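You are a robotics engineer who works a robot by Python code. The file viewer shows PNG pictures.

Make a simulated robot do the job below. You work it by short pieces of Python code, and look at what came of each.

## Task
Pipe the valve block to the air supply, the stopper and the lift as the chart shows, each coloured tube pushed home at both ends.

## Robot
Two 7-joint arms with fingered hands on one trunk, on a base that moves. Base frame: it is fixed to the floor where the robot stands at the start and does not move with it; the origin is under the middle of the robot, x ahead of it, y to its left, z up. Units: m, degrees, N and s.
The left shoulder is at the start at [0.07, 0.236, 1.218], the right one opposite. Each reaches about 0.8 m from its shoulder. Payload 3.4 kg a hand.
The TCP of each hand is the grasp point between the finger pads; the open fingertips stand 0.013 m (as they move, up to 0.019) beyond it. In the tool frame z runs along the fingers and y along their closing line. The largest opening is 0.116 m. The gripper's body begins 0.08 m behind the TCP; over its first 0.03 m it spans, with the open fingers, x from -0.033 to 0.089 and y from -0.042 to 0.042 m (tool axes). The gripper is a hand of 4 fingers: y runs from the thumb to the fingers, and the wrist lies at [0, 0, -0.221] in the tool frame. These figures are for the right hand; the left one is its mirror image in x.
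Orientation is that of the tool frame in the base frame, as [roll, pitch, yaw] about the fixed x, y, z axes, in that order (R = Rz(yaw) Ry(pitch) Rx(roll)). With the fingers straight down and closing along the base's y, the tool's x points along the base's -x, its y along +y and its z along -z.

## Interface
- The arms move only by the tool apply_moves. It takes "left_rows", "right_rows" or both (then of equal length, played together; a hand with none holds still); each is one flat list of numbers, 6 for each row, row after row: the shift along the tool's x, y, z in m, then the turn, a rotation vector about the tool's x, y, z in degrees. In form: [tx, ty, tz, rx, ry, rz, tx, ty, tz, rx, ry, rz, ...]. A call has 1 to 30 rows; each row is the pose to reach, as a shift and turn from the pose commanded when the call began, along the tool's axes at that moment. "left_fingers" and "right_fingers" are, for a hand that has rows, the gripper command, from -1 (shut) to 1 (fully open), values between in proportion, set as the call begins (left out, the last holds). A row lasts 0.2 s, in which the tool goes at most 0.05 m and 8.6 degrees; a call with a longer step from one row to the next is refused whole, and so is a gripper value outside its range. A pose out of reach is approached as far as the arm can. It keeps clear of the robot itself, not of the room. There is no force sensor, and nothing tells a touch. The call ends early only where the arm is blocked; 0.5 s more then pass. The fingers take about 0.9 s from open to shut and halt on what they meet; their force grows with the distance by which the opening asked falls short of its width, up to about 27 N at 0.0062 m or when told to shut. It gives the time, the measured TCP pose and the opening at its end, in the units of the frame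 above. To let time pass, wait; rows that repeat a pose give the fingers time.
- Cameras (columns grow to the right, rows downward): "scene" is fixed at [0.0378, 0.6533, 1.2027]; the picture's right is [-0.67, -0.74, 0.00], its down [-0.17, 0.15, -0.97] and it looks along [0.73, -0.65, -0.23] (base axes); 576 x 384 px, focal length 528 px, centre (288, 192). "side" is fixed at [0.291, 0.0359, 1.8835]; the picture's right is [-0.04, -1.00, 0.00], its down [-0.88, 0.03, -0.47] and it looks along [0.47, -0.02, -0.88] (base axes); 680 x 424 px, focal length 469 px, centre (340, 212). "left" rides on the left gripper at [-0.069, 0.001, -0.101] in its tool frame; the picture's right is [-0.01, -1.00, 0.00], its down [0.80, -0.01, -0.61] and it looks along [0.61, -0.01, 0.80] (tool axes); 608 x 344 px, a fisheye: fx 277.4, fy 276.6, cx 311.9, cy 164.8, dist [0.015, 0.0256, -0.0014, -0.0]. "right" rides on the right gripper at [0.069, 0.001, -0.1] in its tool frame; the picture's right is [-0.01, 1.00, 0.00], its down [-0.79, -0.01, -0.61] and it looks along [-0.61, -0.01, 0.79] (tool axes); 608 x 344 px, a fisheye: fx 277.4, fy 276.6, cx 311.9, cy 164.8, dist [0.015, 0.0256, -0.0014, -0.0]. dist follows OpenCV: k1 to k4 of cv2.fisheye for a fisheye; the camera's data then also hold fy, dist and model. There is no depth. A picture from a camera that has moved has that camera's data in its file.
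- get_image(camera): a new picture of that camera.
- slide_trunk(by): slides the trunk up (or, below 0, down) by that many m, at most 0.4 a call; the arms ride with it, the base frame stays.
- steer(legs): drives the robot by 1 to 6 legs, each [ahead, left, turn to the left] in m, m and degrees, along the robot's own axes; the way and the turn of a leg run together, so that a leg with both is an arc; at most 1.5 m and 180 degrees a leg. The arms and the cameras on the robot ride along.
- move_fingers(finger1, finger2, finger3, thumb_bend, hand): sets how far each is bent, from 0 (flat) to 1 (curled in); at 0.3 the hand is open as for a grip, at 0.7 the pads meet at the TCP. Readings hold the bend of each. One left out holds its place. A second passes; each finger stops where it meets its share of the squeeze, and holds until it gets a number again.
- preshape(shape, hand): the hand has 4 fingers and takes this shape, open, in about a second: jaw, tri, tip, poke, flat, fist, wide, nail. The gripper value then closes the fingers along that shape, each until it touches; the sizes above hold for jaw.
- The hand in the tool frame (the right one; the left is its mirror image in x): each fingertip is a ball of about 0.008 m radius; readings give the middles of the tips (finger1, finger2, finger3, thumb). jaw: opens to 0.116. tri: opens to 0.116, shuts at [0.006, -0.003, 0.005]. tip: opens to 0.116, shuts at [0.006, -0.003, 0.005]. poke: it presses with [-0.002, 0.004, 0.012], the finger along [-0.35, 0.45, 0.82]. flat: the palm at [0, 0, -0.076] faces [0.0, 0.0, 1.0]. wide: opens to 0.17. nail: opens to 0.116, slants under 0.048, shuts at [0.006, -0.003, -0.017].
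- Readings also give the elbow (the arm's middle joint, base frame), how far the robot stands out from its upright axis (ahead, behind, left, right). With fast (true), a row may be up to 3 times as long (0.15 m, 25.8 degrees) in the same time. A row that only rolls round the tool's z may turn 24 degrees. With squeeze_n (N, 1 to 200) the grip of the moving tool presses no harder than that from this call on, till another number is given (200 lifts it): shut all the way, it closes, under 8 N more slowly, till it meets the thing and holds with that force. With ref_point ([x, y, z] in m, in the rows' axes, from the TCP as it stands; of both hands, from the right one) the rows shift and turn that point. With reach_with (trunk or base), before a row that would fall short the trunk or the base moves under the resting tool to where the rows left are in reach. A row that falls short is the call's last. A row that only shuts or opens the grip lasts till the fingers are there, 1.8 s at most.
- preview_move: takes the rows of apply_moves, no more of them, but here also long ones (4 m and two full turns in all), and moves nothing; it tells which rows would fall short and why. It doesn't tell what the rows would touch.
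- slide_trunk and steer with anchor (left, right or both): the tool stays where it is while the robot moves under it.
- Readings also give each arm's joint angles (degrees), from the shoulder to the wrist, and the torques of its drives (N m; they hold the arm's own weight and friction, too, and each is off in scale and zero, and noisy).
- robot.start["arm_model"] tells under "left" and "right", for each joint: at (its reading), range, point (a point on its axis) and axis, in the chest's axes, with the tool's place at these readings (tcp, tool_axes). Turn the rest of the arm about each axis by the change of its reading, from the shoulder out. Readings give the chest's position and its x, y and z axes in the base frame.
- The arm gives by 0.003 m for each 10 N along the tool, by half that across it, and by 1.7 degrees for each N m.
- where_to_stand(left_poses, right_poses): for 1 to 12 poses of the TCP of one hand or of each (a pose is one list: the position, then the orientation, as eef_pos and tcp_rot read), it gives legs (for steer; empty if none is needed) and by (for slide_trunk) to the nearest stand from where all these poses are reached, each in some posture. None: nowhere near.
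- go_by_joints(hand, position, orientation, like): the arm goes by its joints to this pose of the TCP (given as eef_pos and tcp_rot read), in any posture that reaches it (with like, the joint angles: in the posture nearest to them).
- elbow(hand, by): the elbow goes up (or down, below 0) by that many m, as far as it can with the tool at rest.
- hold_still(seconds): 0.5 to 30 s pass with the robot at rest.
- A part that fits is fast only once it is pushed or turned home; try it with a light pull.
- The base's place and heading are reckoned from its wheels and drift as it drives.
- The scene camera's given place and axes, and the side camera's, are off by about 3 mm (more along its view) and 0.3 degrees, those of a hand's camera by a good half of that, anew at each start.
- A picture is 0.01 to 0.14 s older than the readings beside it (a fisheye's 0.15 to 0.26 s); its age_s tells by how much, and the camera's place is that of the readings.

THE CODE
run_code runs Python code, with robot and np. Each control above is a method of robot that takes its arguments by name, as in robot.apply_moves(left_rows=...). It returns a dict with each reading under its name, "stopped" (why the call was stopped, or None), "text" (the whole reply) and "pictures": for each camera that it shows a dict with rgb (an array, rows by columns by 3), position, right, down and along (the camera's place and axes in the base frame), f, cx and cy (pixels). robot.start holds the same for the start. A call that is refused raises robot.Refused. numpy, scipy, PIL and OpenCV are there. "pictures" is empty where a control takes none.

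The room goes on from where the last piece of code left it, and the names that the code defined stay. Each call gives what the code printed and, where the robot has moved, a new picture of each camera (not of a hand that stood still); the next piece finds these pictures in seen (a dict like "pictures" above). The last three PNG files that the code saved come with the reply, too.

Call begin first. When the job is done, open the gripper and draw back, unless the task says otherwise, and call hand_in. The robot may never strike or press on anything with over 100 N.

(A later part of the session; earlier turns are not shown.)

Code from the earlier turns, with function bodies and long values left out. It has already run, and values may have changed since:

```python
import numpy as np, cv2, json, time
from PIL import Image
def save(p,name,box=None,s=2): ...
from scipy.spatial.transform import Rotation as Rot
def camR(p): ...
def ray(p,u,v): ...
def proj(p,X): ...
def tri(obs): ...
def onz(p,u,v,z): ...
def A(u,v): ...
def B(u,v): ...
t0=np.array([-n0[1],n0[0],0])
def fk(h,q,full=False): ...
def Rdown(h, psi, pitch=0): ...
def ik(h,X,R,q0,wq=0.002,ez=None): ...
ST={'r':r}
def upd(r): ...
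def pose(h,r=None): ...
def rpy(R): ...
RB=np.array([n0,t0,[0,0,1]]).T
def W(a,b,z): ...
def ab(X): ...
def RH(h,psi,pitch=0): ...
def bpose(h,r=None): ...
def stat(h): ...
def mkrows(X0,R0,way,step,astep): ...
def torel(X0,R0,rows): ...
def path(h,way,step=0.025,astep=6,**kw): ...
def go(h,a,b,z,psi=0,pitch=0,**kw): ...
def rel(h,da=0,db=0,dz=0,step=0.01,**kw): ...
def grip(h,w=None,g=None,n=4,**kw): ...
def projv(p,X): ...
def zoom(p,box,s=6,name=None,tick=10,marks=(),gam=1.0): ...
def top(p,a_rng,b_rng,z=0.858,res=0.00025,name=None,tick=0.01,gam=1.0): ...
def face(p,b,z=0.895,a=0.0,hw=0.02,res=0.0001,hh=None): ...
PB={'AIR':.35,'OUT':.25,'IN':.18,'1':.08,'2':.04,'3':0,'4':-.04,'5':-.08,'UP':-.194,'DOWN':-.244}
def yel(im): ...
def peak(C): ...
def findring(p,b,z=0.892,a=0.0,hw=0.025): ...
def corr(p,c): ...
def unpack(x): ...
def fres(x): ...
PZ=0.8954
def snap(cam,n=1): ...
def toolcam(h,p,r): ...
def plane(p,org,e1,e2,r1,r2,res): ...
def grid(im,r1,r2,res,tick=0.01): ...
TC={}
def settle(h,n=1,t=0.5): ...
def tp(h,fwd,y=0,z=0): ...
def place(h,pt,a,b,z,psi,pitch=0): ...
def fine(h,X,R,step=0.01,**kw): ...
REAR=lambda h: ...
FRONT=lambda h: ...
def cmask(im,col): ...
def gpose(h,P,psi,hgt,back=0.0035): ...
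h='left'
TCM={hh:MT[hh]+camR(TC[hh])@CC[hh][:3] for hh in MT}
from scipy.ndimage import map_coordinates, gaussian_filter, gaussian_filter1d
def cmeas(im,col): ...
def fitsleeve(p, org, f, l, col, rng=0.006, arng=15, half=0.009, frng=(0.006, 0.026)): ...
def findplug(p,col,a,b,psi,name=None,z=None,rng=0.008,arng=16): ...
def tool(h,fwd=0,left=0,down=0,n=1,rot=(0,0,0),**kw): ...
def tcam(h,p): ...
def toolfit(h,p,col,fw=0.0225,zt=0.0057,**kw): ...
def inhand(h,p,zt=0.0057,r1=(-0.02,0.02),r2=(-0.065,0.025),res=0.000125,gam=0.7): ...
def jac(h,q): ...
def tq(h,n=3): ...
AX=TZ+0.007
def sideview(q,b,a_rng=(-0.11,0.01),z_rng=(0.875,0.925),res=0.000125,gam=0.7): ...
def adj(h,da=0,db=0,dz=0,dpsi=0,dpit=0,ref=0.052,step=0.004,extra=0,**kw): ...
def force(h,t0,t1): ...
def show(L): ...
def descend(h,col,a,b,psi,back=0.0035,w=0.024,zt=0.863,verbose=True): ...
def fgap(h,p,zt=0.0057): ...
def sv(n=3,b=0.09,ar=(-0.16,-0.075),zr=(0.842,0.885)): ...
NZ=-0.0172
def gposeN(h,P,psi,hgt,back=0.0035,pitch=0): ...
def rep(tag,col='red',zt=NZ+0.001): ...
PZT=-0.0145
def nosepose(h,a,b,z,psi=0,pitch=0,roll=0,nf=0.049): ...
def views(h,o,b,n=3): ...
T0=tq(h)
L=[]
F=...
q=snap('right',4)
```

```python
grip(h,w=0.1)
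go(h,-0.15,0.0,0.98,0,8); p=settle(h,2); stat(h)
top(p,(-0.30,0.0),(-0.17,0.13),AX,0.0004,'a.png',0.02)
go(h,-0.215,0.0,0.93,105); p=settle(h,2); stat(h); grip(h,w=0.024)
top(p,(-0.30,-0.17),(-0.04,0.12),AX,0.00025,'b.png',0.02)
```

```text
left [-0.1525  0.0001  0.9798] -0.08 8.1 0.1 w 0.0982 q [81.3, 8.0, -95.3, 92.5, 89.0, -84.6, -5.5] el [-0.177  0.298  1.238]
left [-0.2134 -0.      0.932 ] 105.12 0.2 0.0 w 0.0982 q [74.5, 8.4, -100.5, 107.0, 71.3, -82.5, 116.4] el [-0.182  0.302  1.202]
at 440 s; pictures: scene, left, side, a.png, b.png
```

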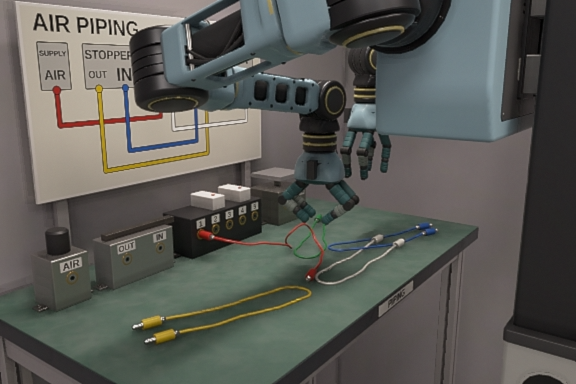

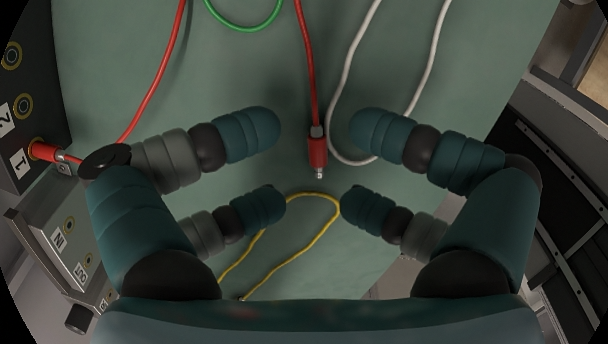

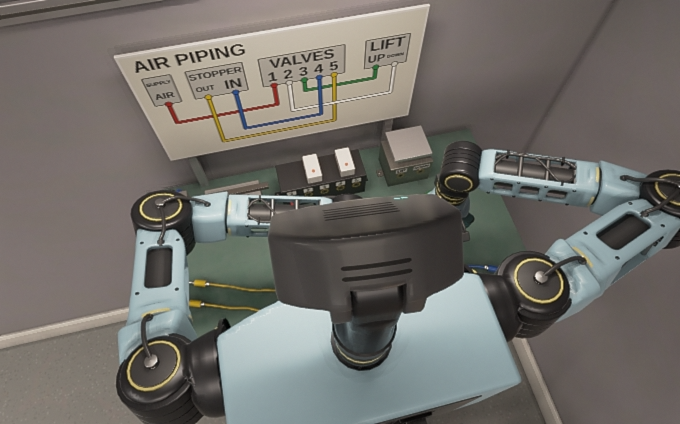

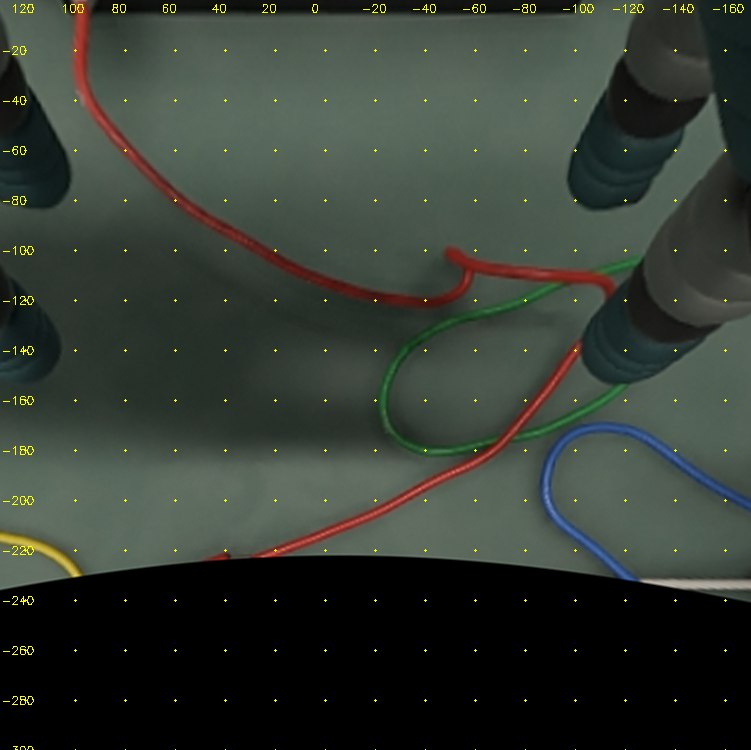

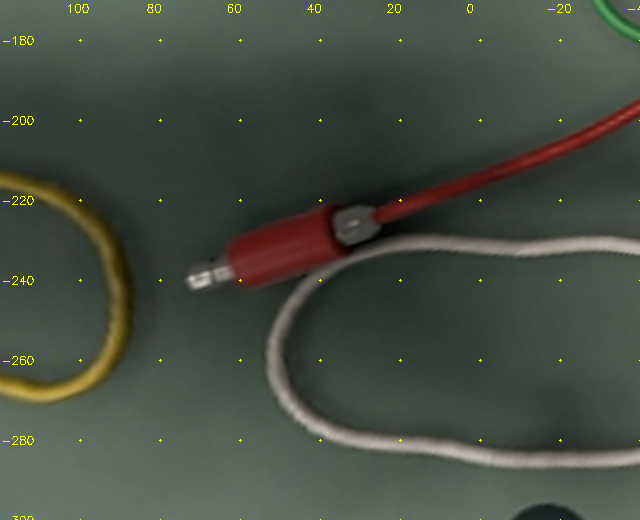

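```python
o=findplug(p,'red',-0.232,0.046,107); print(o)
grip(h,w=0.02)
path(h,[gposeN(h,o[0],o[1],0.022,0.0)],step=0.012); p=settle(h,2); o=findplug(p,'red',o[0][0],o[0][1],o[1]); print(o)
fine(h,*gposeN(h,o[0],o[1],0.0045,0.0),step=0.006); p=settle(h,2); print(toolfit(h,p,'red',zt=NZ+0.005),ab(ST['est',h][0]))
adj(h,0.035,0.008,0,step=0.005); adj(h,-0.002,0,0.018,step=0.006); grip(h,w=0.024); p=settle(h,2)
top(p,(-0.27,-0.15),(-0.02,0.12),AX,0.00025,'b.png',0.02)
```

```text
(array([-0.2309,  0.0455,  0.858 ]), 108.06, np.float64(0.013))
(array([-0.232 ,  0.0446,  0.858 ]), 108.86, np.float64(0.0128))
[30.73, -1.23, 0.83, 12.89] [-0.2265  0.0266  0.8463]
at 450 s; pictures: scene, left, side, b.png
```

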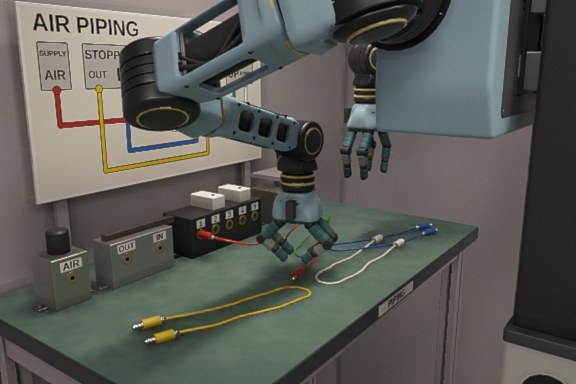

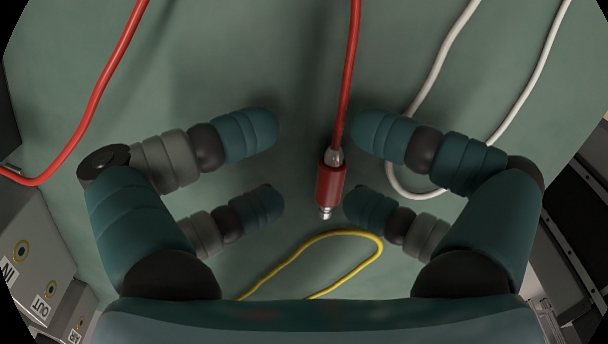

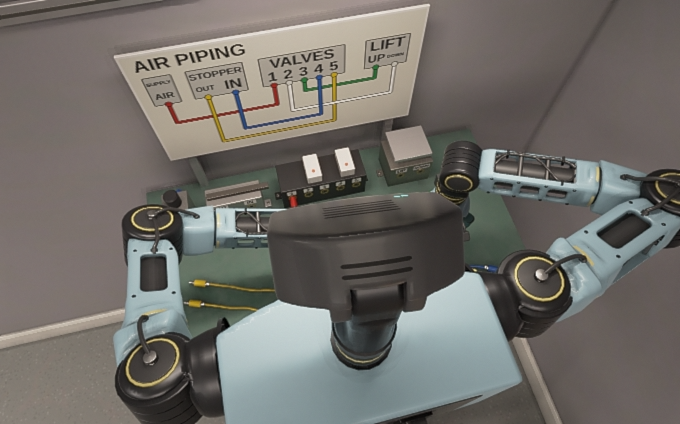

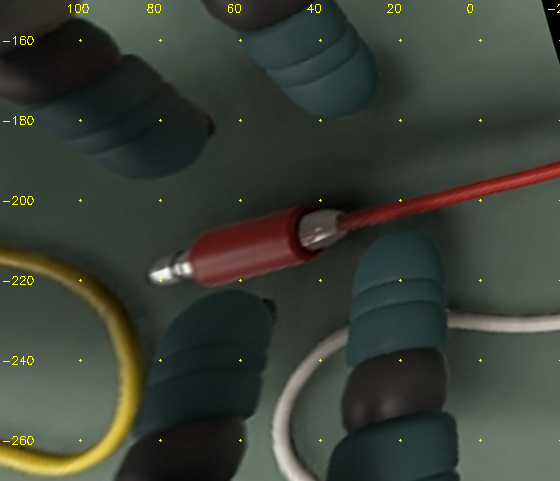

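```python
YC={'left':0.0002,'right':0.0}
def approach(h,col,a,b,psi,back=0.0045,hover=0.022):
    path(h,[gposeN(h,(a,b),psi,hover,back)],step=0.015); p=settle(h,2); o=findplug(p,col,a,b,psi); v=ST['fp']; print('hover',o)
    fine(h,*gposeN(h,o[0],o[1],0.0045,back),step=0.006); p=settle(h,2); o2=findplug(p,col,o[0][0],o[0][1],o[1],rng=0.004,arng=6)
    X,R=ST['est',h]; z=ab(X)[2]; d=R.T@(W(*o2[0])-(p['position']-R@TCM[h])); s=1 if h=='right' else -1
    T0=tq(h,2); print('low',o2,d.round(4),round(z,4))
    tool(h,fwd=np.clip(-s*d[0]-0.019-back,-.003,.003),left=np.clip(s*d[1]-YC[h],-.003,.003),down=z-0.8415,n=2)
    for i in range(5):
        F=force(h,T0,tq(h,2))
        if F[2]<-1.5: break
        tool(h,down=0.001)
    p=settle(h,2); print('down',F,toolfit(h,p,col,zt=NZ+0.001),ab(ST['est',h][0]))
    return [inhand(h,p,PZT)]
def pinch(h,col,I,lift=0.016):
    grip(h,g=-1,n=4,squeeze_n=5); adj(h,0,0,lift,step=0.005); p=settle(h,2); I.append(inhand(h,p,PZT)); print('lift',toolfit(h,p,col,zt=PZT)[0],fgap(h,p,PZT))
    grip(h,g=-1,n=3,squeeze_n=12); grip(h,g=-1,n=4,squeeze_n=200); p=settle(h,2); I.append(inhand(h,p,PZT)); print('firm',toolfit(h,p,col,zt=PZT)[0],fgap(h,p,PZT),[f[1:] for f in ST['r'][h+'_fingertips']])
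    Image.fromarray(np.hstack(I)).save('a.png')
grip(h,w=0.021)
I=approach(h,'red',-0.211,0.054,104); pinch(h,'red',I)
```

```text
hover (array([-0.2113,  0.0546,  0.858 ]), 105.12, np.float64(0.0128))
low (array([-0.2109,  0.0567,  0.858 ]), 104.44, np.float64(0.0132)) [ 0.0241  0.     -0.0116] 0.8461
down [ 0.3  1.1 -1.6] [35.93, -0.65, -0.68, 13.2] [-0.2044  0.0325  0.8417]
lift 37.23 (np.float64(-6.2), np.float64(5.4))
firm 29.58 (np.float64(-2.3), np.float64(2.0)) [[0.0056, -0.0175], [0.0103, -0.0187], [-0.0089, -0.0195], [-0.0048, -0.0171]]
at 463 s; pictures: scene, left, side, a.png
```

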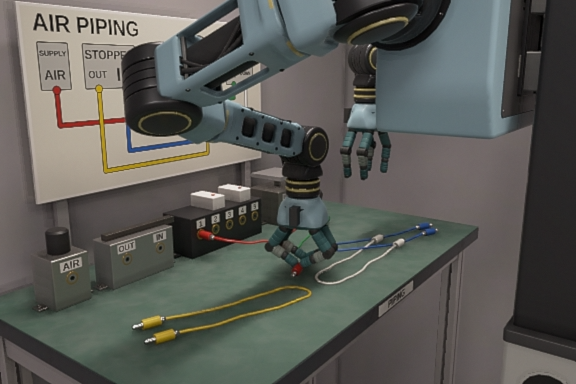

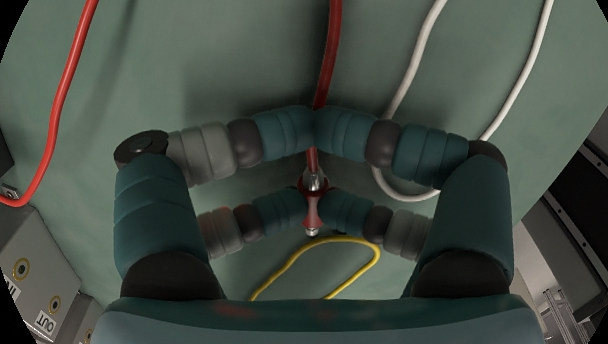

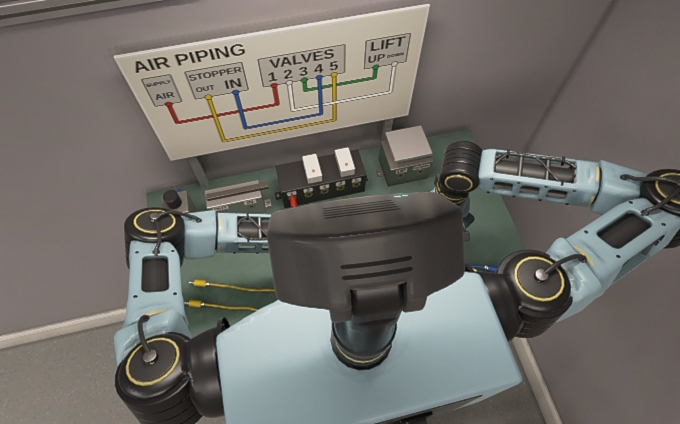

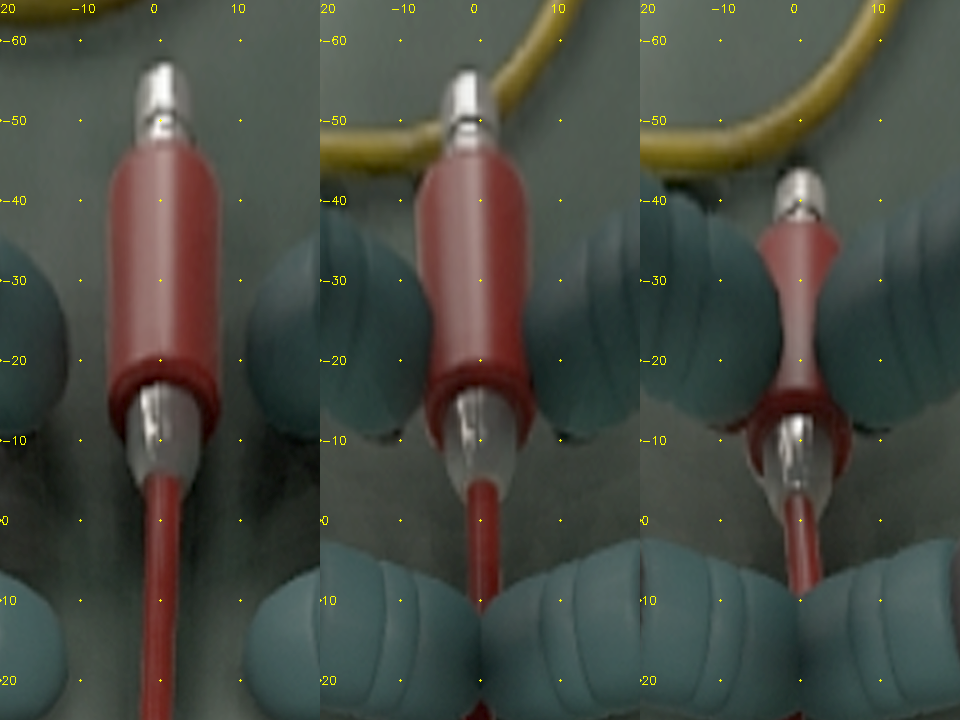

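```python
grip(h,g=-1,n=2,squeeze_n=4); adj(h,0,0,-0.010,step=0.003); grip(h,w=0.022); adj(h,0,0,0.016,step=0.006)
p=settle(h,2); o=findplug(p,'red',-0.211,0.056,104,arng=30); print(o)
def approach(h,col,a,b,psi,back=0.003,hover=0.022,press=4):
    path(h,[gposeN(h,(a,b),psi,hover,back)],step=0.015); p=settle(h,2); o=findplug(p,col,a,b,psi); v=ST['fp']; print('hover',o)
    fine(h,*gposeN(h,o[0],o[1],0.0045,back),step=0.006); p=settle(h,2); o2=findplug(p,col,o[0][0],o[0][1],o[1],rng=0.004,arng=6)
    X,R=ST['est',h]; z=ab(X)[2]; d=R.T@(W(*o2[0])-(p['position']-R@TCM[h])); s=1 if h=='right' else -1
    T0=tq(h,2); print('low',o2,d.round(4),round(z,4))
    tool(h,fwd=np.clip(-s*d[0]-0.019-back,-.003,.003),left=np.clip(s*d[1]-YC[h],-.003,.003),down=z-0.841,n=2)
    for i in range(7):
        F=force(h,T0,tq(h,2))
        if F[2]<-press: break
        tool(h,down=0.001)
    p=settle(h,2); print('down',F,toolfit(h,p,col,zt=PZT),ab(ST['est',h][0]))
    return [inhand(h,p,PZT)]
def firm(h,col,I,levels):
    for sq in levels:
        grip(h,g=-1,n=4,squeeze_n=sq); p=settle(h,2); I.append(inhand(h,p,PZT)); print('firm',sq,toolfit(h,p,col,zt=PZT)[0],[float(x) for x in fgap(h,p,PZT)],[f[2] for f in ST['r'][h+'_fingertips']])
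def pinch(h,col,I,lift=0.018,levels=(10,14)):
    grip(h,g=-1,n=4,squeeze_n=5); adj(h,0,0,lift,step=0.005); p=settle(h,2); I.append(inhand(h,p,PZT)); print('lift',toolfit(h,p,col,zt=PZT)[0],[float(x) for x in fgap(h,p,PZT)])
    firm(h,col,I,levels)
    Image.fromarray(np.hstack([x[:,40:280] for x in I])).save('a.png')
I=approach(h,'red',o[0][0],o[0][1],o[1]); pinch(h,'red',I,levels=(10,14,17))
```

```text
(array([-0.2101,  0.0545,  0.858 ]), 109.12, np.float64(0.013))
hover (array([-0.21 ,  0.054,  0.858]), 108.44, np.float64(0.0132))
low (array([-0.2106,  0.0555,  0.858 ]), 108.67, np.float64(0.013)) [ 0.0219  0.0003 -0.0113] 0.8466
down [-0.  -1.1 -4.7] [37.58, -0.2, 0.0, 13.6] [-0.2027  0.0341  0.8409]
lift 37.77 [-6.1, 6.2]
firm 10 38.23 [-6.1, 5.7] [-0.0176, -0.0181, -0.0184, -0.0184]
firm 14 38.34 [-5.8, 5.8] [-0.0176, -0.0182, -0.019, -0.0184]
firm 17 39.12 [-5.8, 5.6] [-0.0191, -0.0182, -0.019, -0.0184]
at 485 s; pictures: scene, left, side, a.png
```

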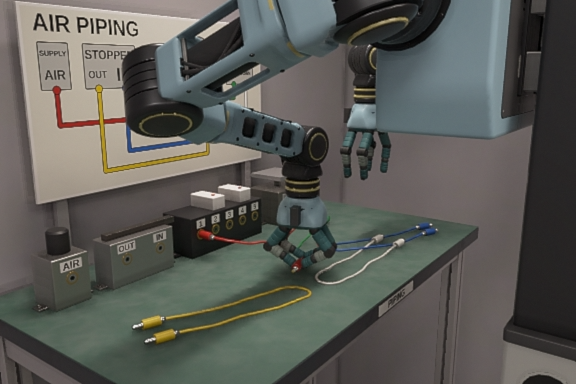

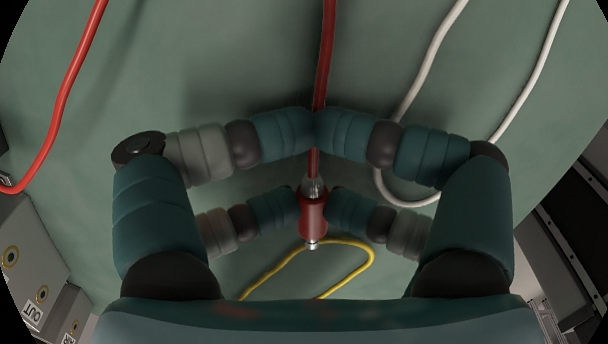

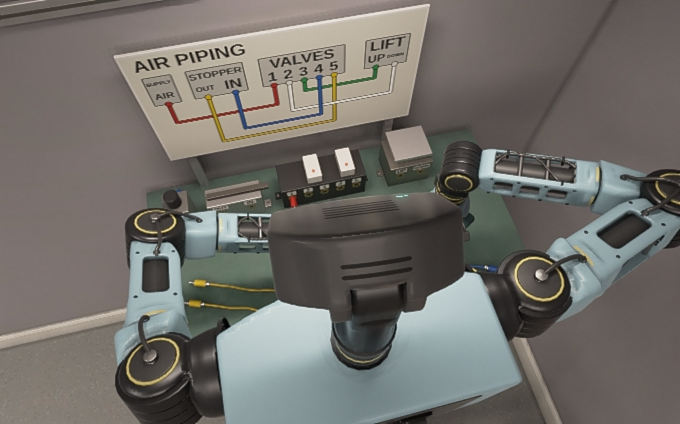

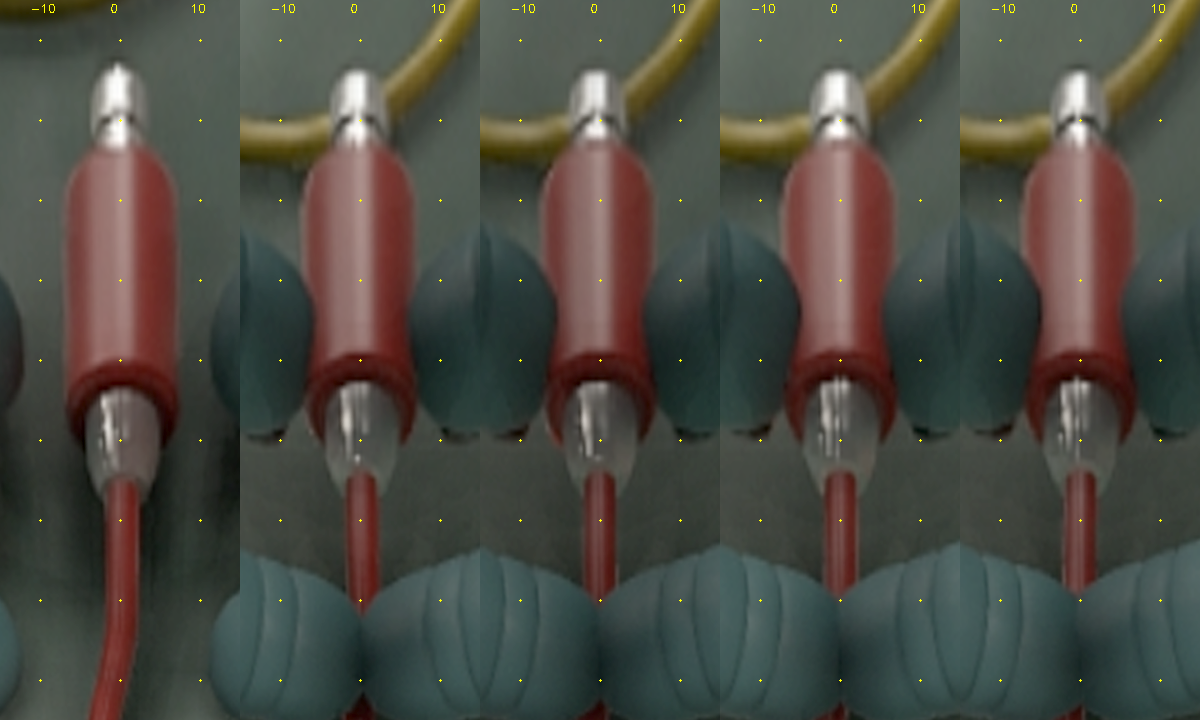

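```python
def symc(h,p,col,f0,f1,zt,hw=0.009):
    s=1 if h=='right' else -1; res=0.0001
    im=plane(tcam(h,p),[0,0,zt],[0,-s,0],[s,0,0],(-0.016,0.016),(-f1,-f0),res)
    g=np.gradient(gaussian_filter1d(cmeas(im,col).mean(0),2)); xs=np.arange(len(g))*res-0.016
    best=max((np.interp(c-w,xs,g)-np.interp(c+w,xs,g),c,w) for c in np.arange(-0.005,0.005,0.00005) for w in np.arange(0.005,0.0078,0.0001))
    return -best[1],best[2]   # left offset, half width
def camtool(h,p):
    R=camR(p)@camR(TC[h]).T; return p['position']-R@TCM[h],R
def carrypose(h,a,b,z,psi=0,pitch=0,roll=0):
    N=ST['nose']; R=RB@Rot.from_euler('x',roll,degrees=True).as_matrix()@RB.T@RH(h,psi,pitch)
    return W(a,b,z)-R@N,R
def move_b(h,d,step=0.004,**kw):
    X0,R0=pose(h); rows=mkrows(X0,R0,[(X0+RB@np.array(d),R0)],step,3)
    return upd(robot.apply_moves(**{h+'_rows':torel(X0,R0,rows)},**kw))
def align(h,col,port,gaps=(0.016,0.008,0.008,0.008),tol=0.0005):
    s=1 if h=='right' else -1
    for i,gp in enumerate(gaps):
        p=settle(h,2); X,R=camtool(h,p); N=ST['nose'].copy(); yl,w=symc(h,p,col,-s*N[0]-0.014,-s*N[0]-0.009,N[2]); N[1]=s*yl
        nb=ab(X+R@N); f=findring(p,PB[port],PZ,0,0.019)
        e=np.array([-gp-nb[0],f[0]-nb[1],f[1]-nb[2]]); print('nose',nb.round(4),'yl %.1f w %.1f'%(yl*1e3,w*1e3),'ring %.4f %.4f q%.2f'%f[:3],'err',(e[1:]*1e3).round(1))
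        ST['p']=p; ST['gap']=-nb[0]
        if f[2]<0.55 or np.abs(e[1:]).max()>0.007: print('doubtful'); return False
        if i>=2 and np.abs(e[1:]).max()<tol: return True
        move_b(h,e); ST['gap']=gp
    ST['p']=settle(h,2); return True
ST['nose']=tp(h,0.050,0,-0.0164)
adj(h,0,0,0.03,step=0.01)
path(h,[carrypose(h,-0.16,0.2,0.92,80),carrypose(h,-0.08,0.33,0.915,25,-2.5),carrypose(h,-0.04,0.35,0.90,0,-2.5),carrypose(h,-0.02,0.35,PZ,0,-2.5)],step=0.012,astep=4); stat(h)
align(h,'red','AIR'); Image.fromarray(inhand(h,ST['p'],ST['nose'][2],r2=(-0.075,0.005))).save('a.png')
```

```text
left [-0.0693  0.3499  0.8783] 0.22 -2.6 0.3 w 0.0008 q [88.3, 58.4, -121.0, 100.6, 79.8, -56.6, -43.7] el [-0.281  0.508  1.263]
nose [-0.0192  0.3492  0.8959] yl -0.2 w 5.7 ring 0.3493 0.8951 q0.91 err [ 0.2 -0.7]
nose [-0.0151  0.3515  0.8959] yl 0.0 w 5.5 ring 0.3506 0.8968 q0.90 err [-0.9  0.9]
nose [-0.0096  0.3488  0.8957] yl -0.2 w 5.7 ring 0.3493 0.8954 q0.82 err [ 0.5 -0.3]
nose [-0.0071  0.3514  0.8955] yl 0.0 w 5.8 ring 0.3512 0.8951 q0.74 err [-0.2 -0.4]
at 499 s; pictures: scene, left, side, a.png
```

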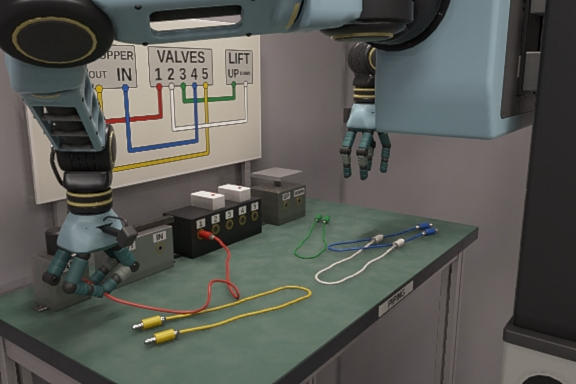

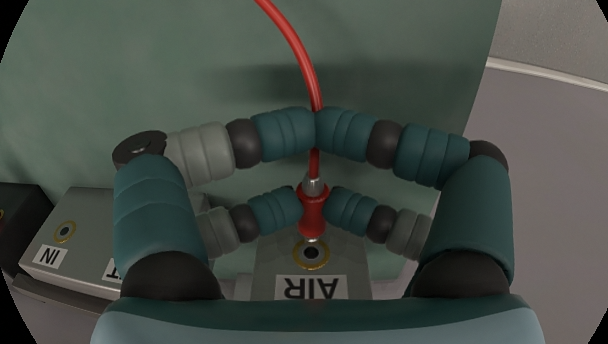

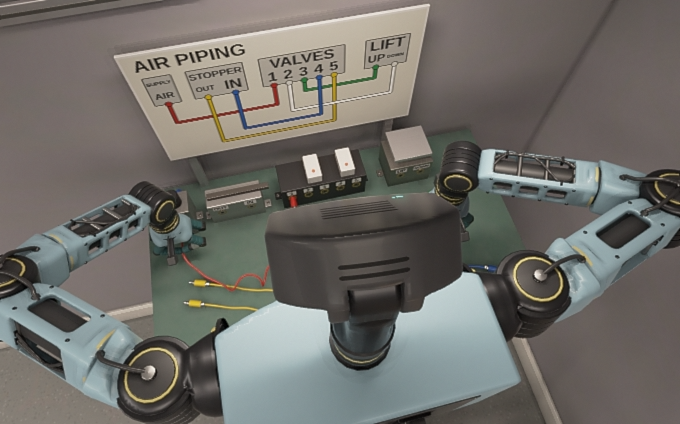

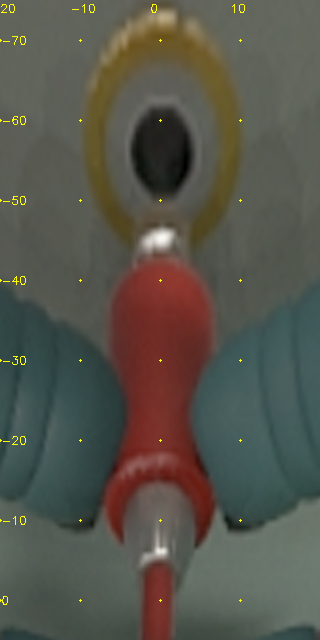

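```python
def feats(im,col,cx=None):
    # im = inhand(h,p,PZT) default window; returns apparent fwd (m) of front rim, collar/sleeve joint, collar/tube joint
    M=cmeas(im,col); M=gaussian_filter(M,1.5); fw=0.065-np.arange(M.shape[0])*0.000125
    c=160 if cx is None else int(round(160+cx/0.000125))
    g=np.gradient(gaussian_filter1d(M[:,c-20:c+20].mean(1),2)); g2=np.gradient(gaussian_filter1d(M[:,c-8:c+8].mean(1),2))
    def pk(g,a,b,sg): m=(fw>a)&(fw<b); return fw[m][np.argmax(sg*g[m])]
    f3=pk(g,0.010,0.024,-1); f1=pk(g,f3+0.02,f3+0.035,1); f2=pk(g2,f3-0.016,f3-0.007,1)
    return np.array([f1,f3,f2])
def nosefrom(h,F0,F1,z0):
    s=1 if h=='right' else -1; cf=-s*TCM[h][0]; cz=TCM[h][2]; hh=np.array([0.007,0.0043,0.002])
    x=cf+(F0-cf)*((z0-hh)-cz)/(PZT-cz)
    z=cz+(x-cf)*(PZT-cz)/(F1-cf)+hh
    k=np.polyfit(x,z,1); nf=x[0]+0.0135
    return nf,np.polyval(k,nf-0.002),np.degrees(np.arctan(k[0])),x,z
F0=feats(I[0],'red'); p=settle(h,2); F1=feats(inhand(h,p,PZT),'red'); print(F0,feats(I[-1],'red'),F1)
print(nosefrom(h,F0,feats(I[-1],'red'),-0.0169)); print(nosefrom(h,F0,F1,-0.0169))
```

```text
[0.0466 0.0166 0.0049] [0.0469 0.0176 0.0061] [0.0446 0.0166 0.0062]
(np.float64(0.04776015729650769), np.float64(-0.016628492811446263), np.float64(2.084515694378922), array([0.0343, 0.0102, 0.0012]), array([-0.0171, -0.0178, -0.0183]))
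(np.float64(0.04776015729650769), np.float64(-0.014452031909222462), np.float64(4.6868588608434365), array([0.0343, 0.0102, 0.0012]), array([-0.0155, -0.0169, -0.0184]))
at 500 s; pictures: scene, side
```

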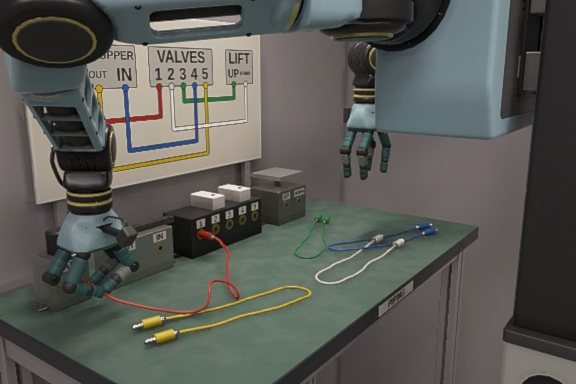

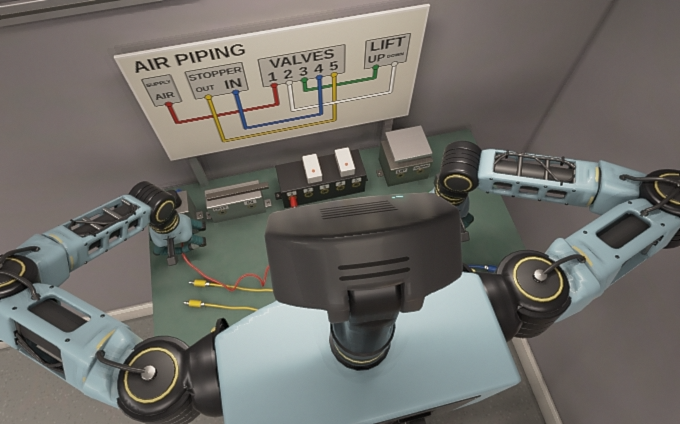

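```python
def retilt(h,dpit=0,dpsi=0,d=(0,0,0)):
    X0,R0=pose(h); pt=ST['nose']; dR=RB@Rot.from_euler('zy',[dpsi,dpit],degrees=True).as_matrix()@RB.T
    R=dR@R0; X=X0+R0@pt+RB@np.array(d)-R@pt
    return upd(robot.apply_moves(**{h+'_rows':torel(X0,R0,mkrows(X0,R0,[(X,R)],0.004,2))}))
def push(h,col,fmax=13.5):
    T0=tq(h); ST['T0']=T0; g=ST['gap']; tot=-g; L=[]
    steps=[g+0.002,0.003,0.003]+[0.003]*7
    for i,d in enumerate(steps):
        move_b(h,(d,0,0),step=0.003); tot+=d; F=force(h,T0,tq(h,2)); p=settle(h,2); X,R=camtool(h,p); nb=ab(X+R@ST['nose'])
        im=inhand(h,p,PZT); L.append(im); print('cmd %.1f depth %.1f'%(tot*1e3,nb[0]*1e3),F,(feats(im,col)*1e3).round(1))
        ST['F']=F
        if F[0]>fmax or np.hypot(F[1],F[2])>6: break
        if F[0]>4.5 and nb[0]<0.005: print('early resistance'); break
    Image.fromarray(np.hstack([x[:560,40:280] for x in ([L[0],L[1]]+L[2:][-3:] if len(L)>2 else L)])).save('a.png')
def unload(h):
    F=ST['F']
    for i in range(8):
        if F[0]<2.6: break
        move_b(h,(-min(0.004,max(0.001,(F[0]-1.5)/2000)),0,0),step=0.003); F=force(h,ST['T0'],tq(h,2))
    print('unloaded',F)
ST['nose']=tp(h,0.0493,0,-0.0143)
retilt(h,-2.1,0,(-0.003,0,0.002)); stat(h)
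if align(h,'red','AIR',gaps=(0.011,0.009,0.009,0.009)): push(h,'red')
```

```text
left [-0.0585  0.3506  0.8791] -0.08 -4.8 0.1 w 0.0004 q [89.2, 57.6, -122.3, 99.8, 79.1, -54.4, -43.5] el [-0.281  0.505  1.267]
nose [-0.0102  0.3488  0.8955] yl -0.3 w 6.5 ring 0.3495 0.8954 q0.69 err [ 0.7 -0.1]
nose [-0.0112  0.3506  0.8956] yl -0.3 w 6.4 ring 0.3501 0.8962 q0.72 err [-0.5  0.6]
nose [-0.0107  0.349   0.8955] yl -0.4 w 6.4 ring 0.3494 0.8945 q0.70 err [ 0.4 -1. ]
nose [-0.0081  0.3494  0.8948] yl -0.4 w 6.5 ring 0.3499 0.8952 q0.71 err [0.5 0.3]
cmd 2.0 depth 2.3 [ 1.7 -0.2  0.2] [45.2 16.   4.9]
cmd 5.0 depth 3.3 [ 2.9 -0.   0.7] [45.2 16.   5. ]
cmd 8.0 depth 6.6 [4.4 0.2 0.8] [44.9 15.9  5.1]
cmd 11.0 depth 8.1 [6.9 0.4 1.1] [45.5 15.9  5. ]
cmd 14.0 depth 8.9 [ 9.7 -0.1  0.9] [44.5 15.8  5. ]
cmd 17.0 depth 14.8 [ 8.5 -0.7  0.4] [44.5 15.9  4.9]
cmd 20.0 depth 15.3 [11.8  0.   1.4] [43.6 15.6  5. ]
cmd 23.0 depth 14.9 [15.6 -0.3  1.7] [42.9 15.4  5. ]
at 525 s; pictures: scene, right, left, side, a.png
```

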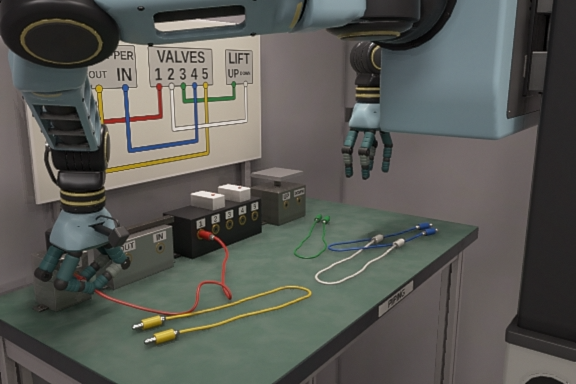

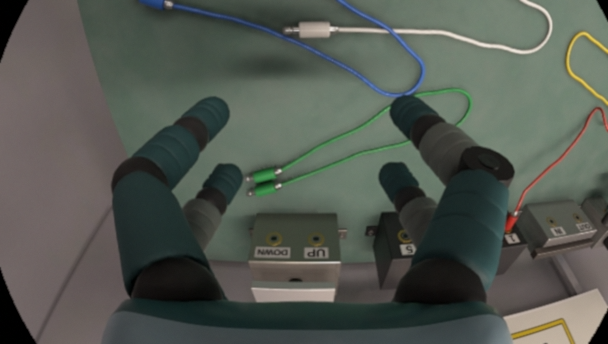

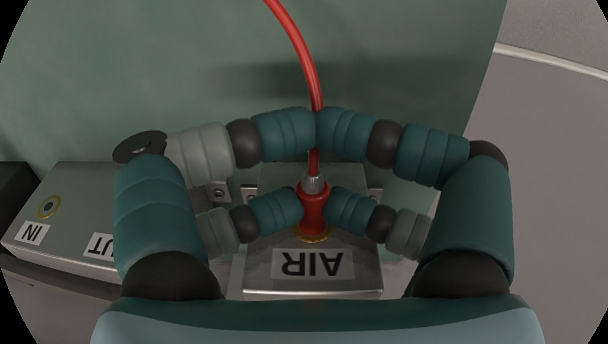

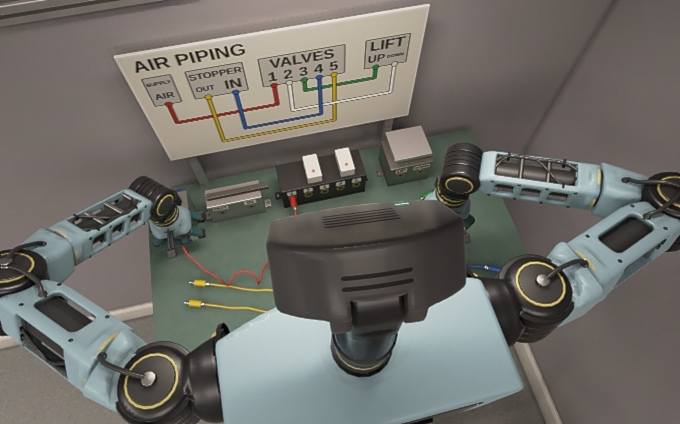

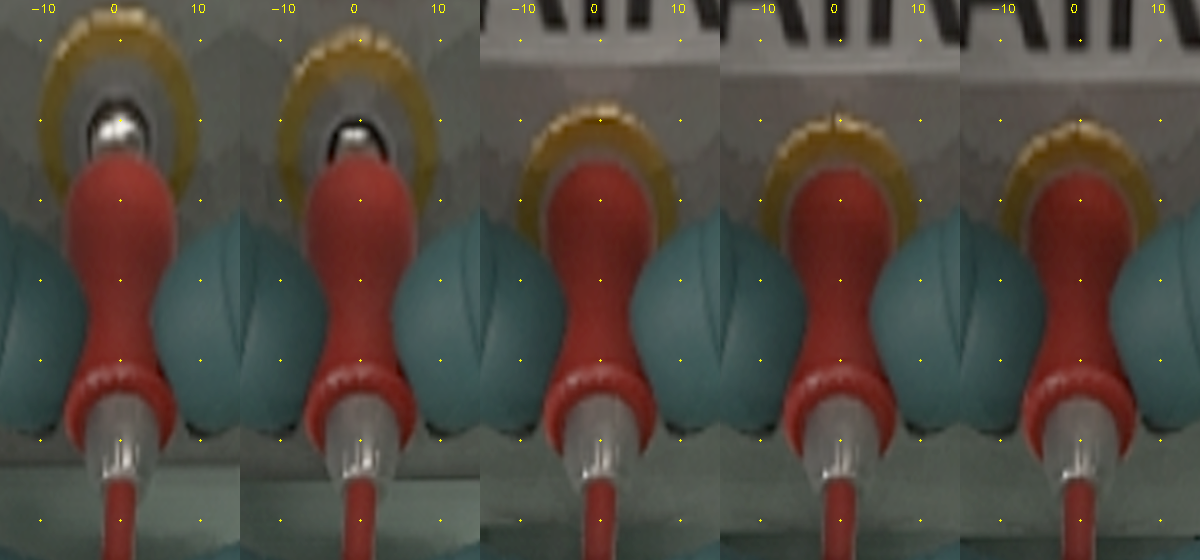

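```python
def release(h,w=0.023,d=(0,0,1)):
    unload(h); grip(h,w=w); d=np.array(d,float); move_b(h,d*0.02,step=0.007); move_b(h,(-0.02,0,0.035),step=0.015)
release(h); p=settle(h,2); i1=zoom(p,(260,130,370,240),4)
go(h,-0.15,0.3,0.98,0,8); grip(h,w=0.11); p=settle(h,2); stat(h); print(ST['r']['chest position'],ST['r']['robot x, y, heading'])
go('right',-0.19,-0.2,0.98,0,8); grip('right',w=0.116); q=settle('right',2)
Image.fromarray(i1).save('a.png')
top(p,(-0.30,0.0),(0.02,0.42),AX,0.0005,'b.png',0.02)
top(q,(-0.32,0.0),(-0.42,0.06),AX,0.0004,'c.png',0.02)
```

```text
unloaded [ 1.1 -0.8 -2. ]
left [-0.1504  0.3012  0.9798] 0.02 8.0 -0.1 w 0.1097 q [99.9, 64.3, -117.3, 120.6, 91.0, -76.4, -35.7] el [-0.305  0.525  1.296]
[0.3639, -0.0034, 1.2854] [0.3597, -0.0033, 11.6]
at 545 s; pictures: scene, right, left, side, a.png, b.png, c.png
```

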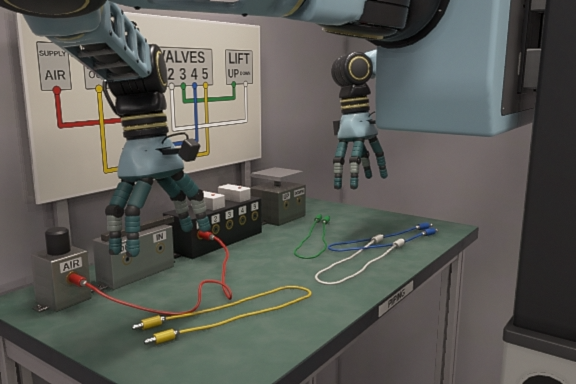

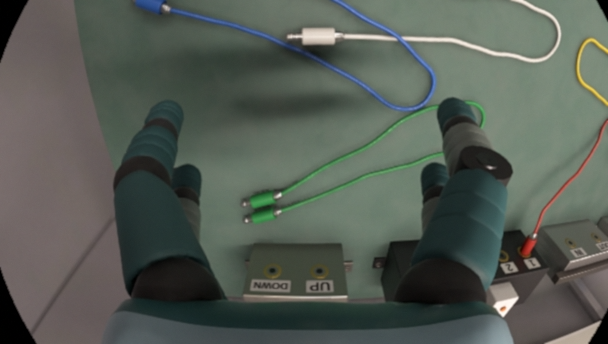

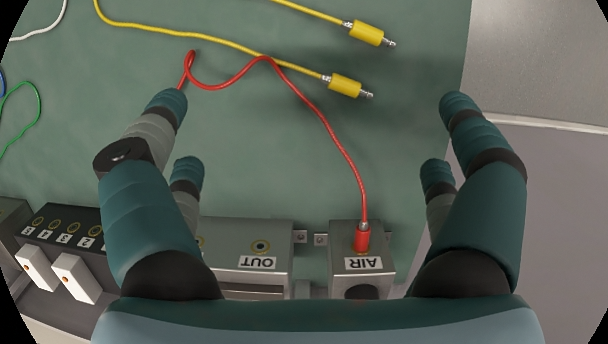

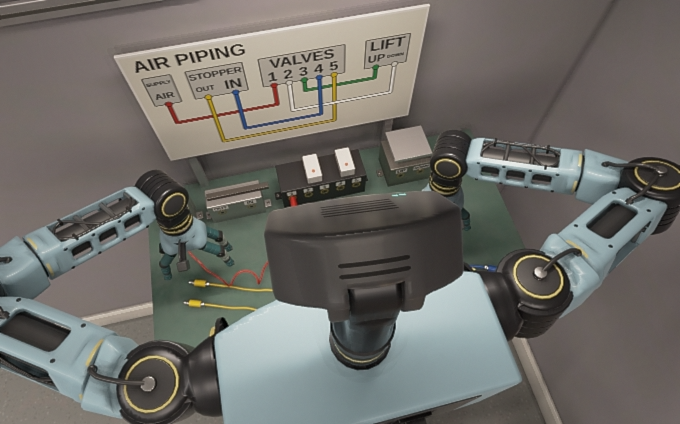

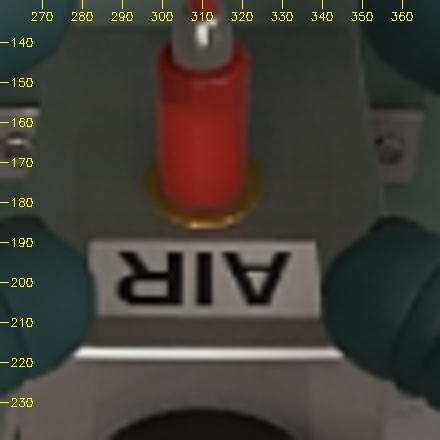

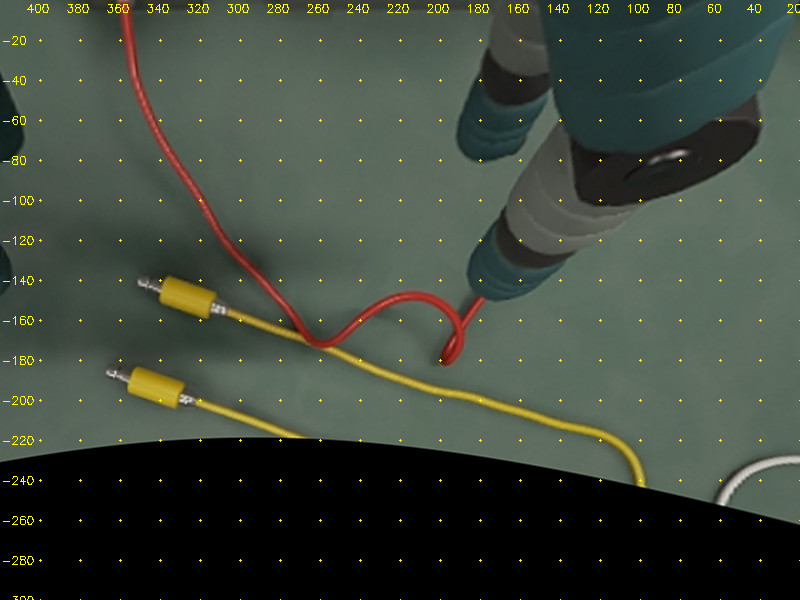

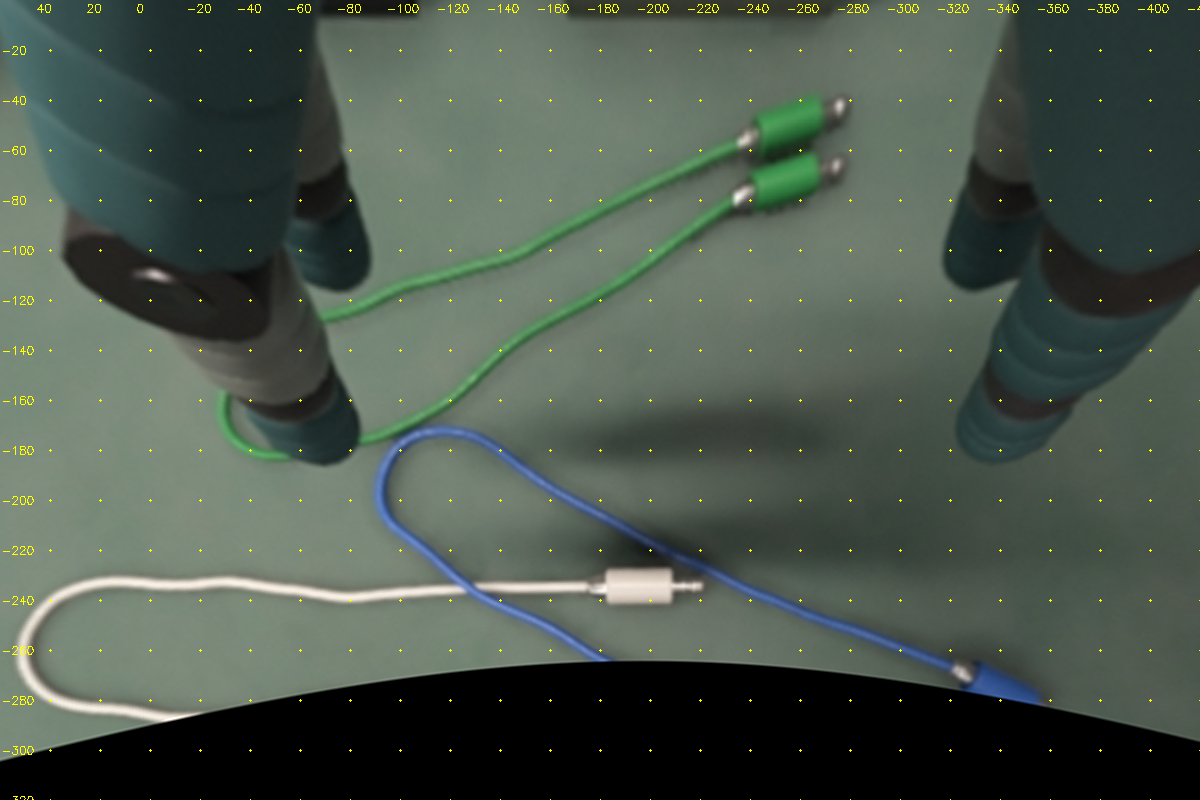

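```python
def ikb(h,X,R,zc=None,q0=None,ez=None,dyaw=0,db=0):
    r=ST['r']; C=np.array(r['chest position']); A=np.array(r['chest axes']).T
    if zc: C=np.array([C[0],C[1],zc])
    C=C+t0*db; A=Rot.from_euler('z',dyaw,degrees=True).as_matrix()@A
    q,e,ea,el=ik(h,A.T@(X-C),A.T@R,np.array(q0 if q0 is not None else r[h+'_joint angles'],float),ez=ez)
    return q.round(0),round(e,4),round(ea,1),ab(C+A@el).round(3)
for hh,b in(('right',0.18),('left',-0.08)):
    for zc in(1.285,1.2,1.15):
        for dy in(0,10):
            print(hh,zc,dy,ikb(hh,W(-0.03,b,0.879),RH(hh,0,-3),zc,[75,0,-95,60,75,-75,-20],None,dy*(1 if hh=='right' else -1)))
h='right'
print(ikb(h,W(-0.265,-0.32,0.841),RH(h,-112)),ikb(h,W(-0.29,-0.29,0.841),RH(h,-112)))
go(h,-0.24,-0.27,0.97,-50); go(h,-0.27,-0.29,0.94,-110); stat(h)
upd(robot.preshape(shape='nail',hand=h)); grip(h,w=0.06); p=settle(h,2)
top(p,(-0.36,-0.2),(-0.42,-0.2),AX,0.00025,'a.png',0.02)
```

```text
right 1.285 0 (array([ 66., -23., -90.,  30.,  67., -74., -33.]), np.float64(0.0031), np.float64(0.4), array([-0.23 , -0.05 ,  1.185]))
right 1.285 10 (array([ 70.,  -3., -97.,  55.,  74., -73., -19.]), np.float64(0.0), np.float64(0.0), array([-0.165, -0.084,  1.19 ]))
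right 1.2 0 (array([ 78., -17., -93.,  45.,  78., -81., -26.]), np.float64(0.0), np.float64(0.0), array([-0.202, -0.075,  1.145]))
right 1.2 10 (array([ 79.,   2., -93.,  66.,  78., -82., -15.]), np.float64(0.0), np.float64(0.0), array([-0.148, -0.102,  1.145]))
right 1.15 0 (array([ 83., -16., -90.,  49.,  81., -86., -25.]), np.float64(0.0), np.float64(0.0), array([-0.195, -0.083,  1.118]))
right 1.15 10 (array([ 83.,   3., -90.,  69.,  81., -87., -14.]), np.float64(0.0), np.float64(0.0), array([-0.143, -0.107,  1.118]))
left 1.285 0 (array([ 65., -23., -90.,  31.,  67., -73., -33.]), np.float64(0.0058), np.float64(0.8), array([-0.23 ,  0.156,  1.185]))
left 1.285 10 (array([ 70.,  -4., -97.,  53.,  74., -73., -19.]), np.float64(0.0), np.float64(0.0), array([-0.167,  0.183,  1.19 ]))
left 1.2 0 (array([ 78., -19., -93.,  43.,  78., -81., -27.]), np.float64(0.0), np.float64(0.0), array([-0.206,  0.173,  1.145]))
left 1.2 10 (array([ 79.,   1., -93.,  64.,  78., -82., -15.]), np.float64(0.0), np.float64(0.0), array([-0.149,  0.202,  1.145]))
left 1.15 0 (array([ 83., -17., -90.,  47.,  81., -86., -25.]), np.float64(0.0), np.float64(0.0), array([-0.198,  0.181,  1.119]))
left 1.15 10 (array([ 83.,   2., -90.,  67.,  81., -87., -14.]), np.float64(0.0), np.float64(0.0), array([-0.144,  0.207,  1.118]))
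(array([  68.,   93., -118.,  125.,   57.,  -50.,   66.]), np.float64(0.0), np.float64(0.0), array([-0.443, -0.458,  1.268])) (array([  66.,   92., -121.,  131.,   49.,  -51.,   75.]), np.float64(0.0), np.float64(0.0), array([-0.442, -0.458,  1.267]))
right [-0.2683 -0.2887  0.9422] -110.18 -0.0 -0.1 w 0.1158 q [76.3, 106.3, -107.4, 143.7, 66.7, -69.3, 61.4] el [-0.5   -0.453  1.282]
at 553 s; pictures: scene, right, side, a.png
```

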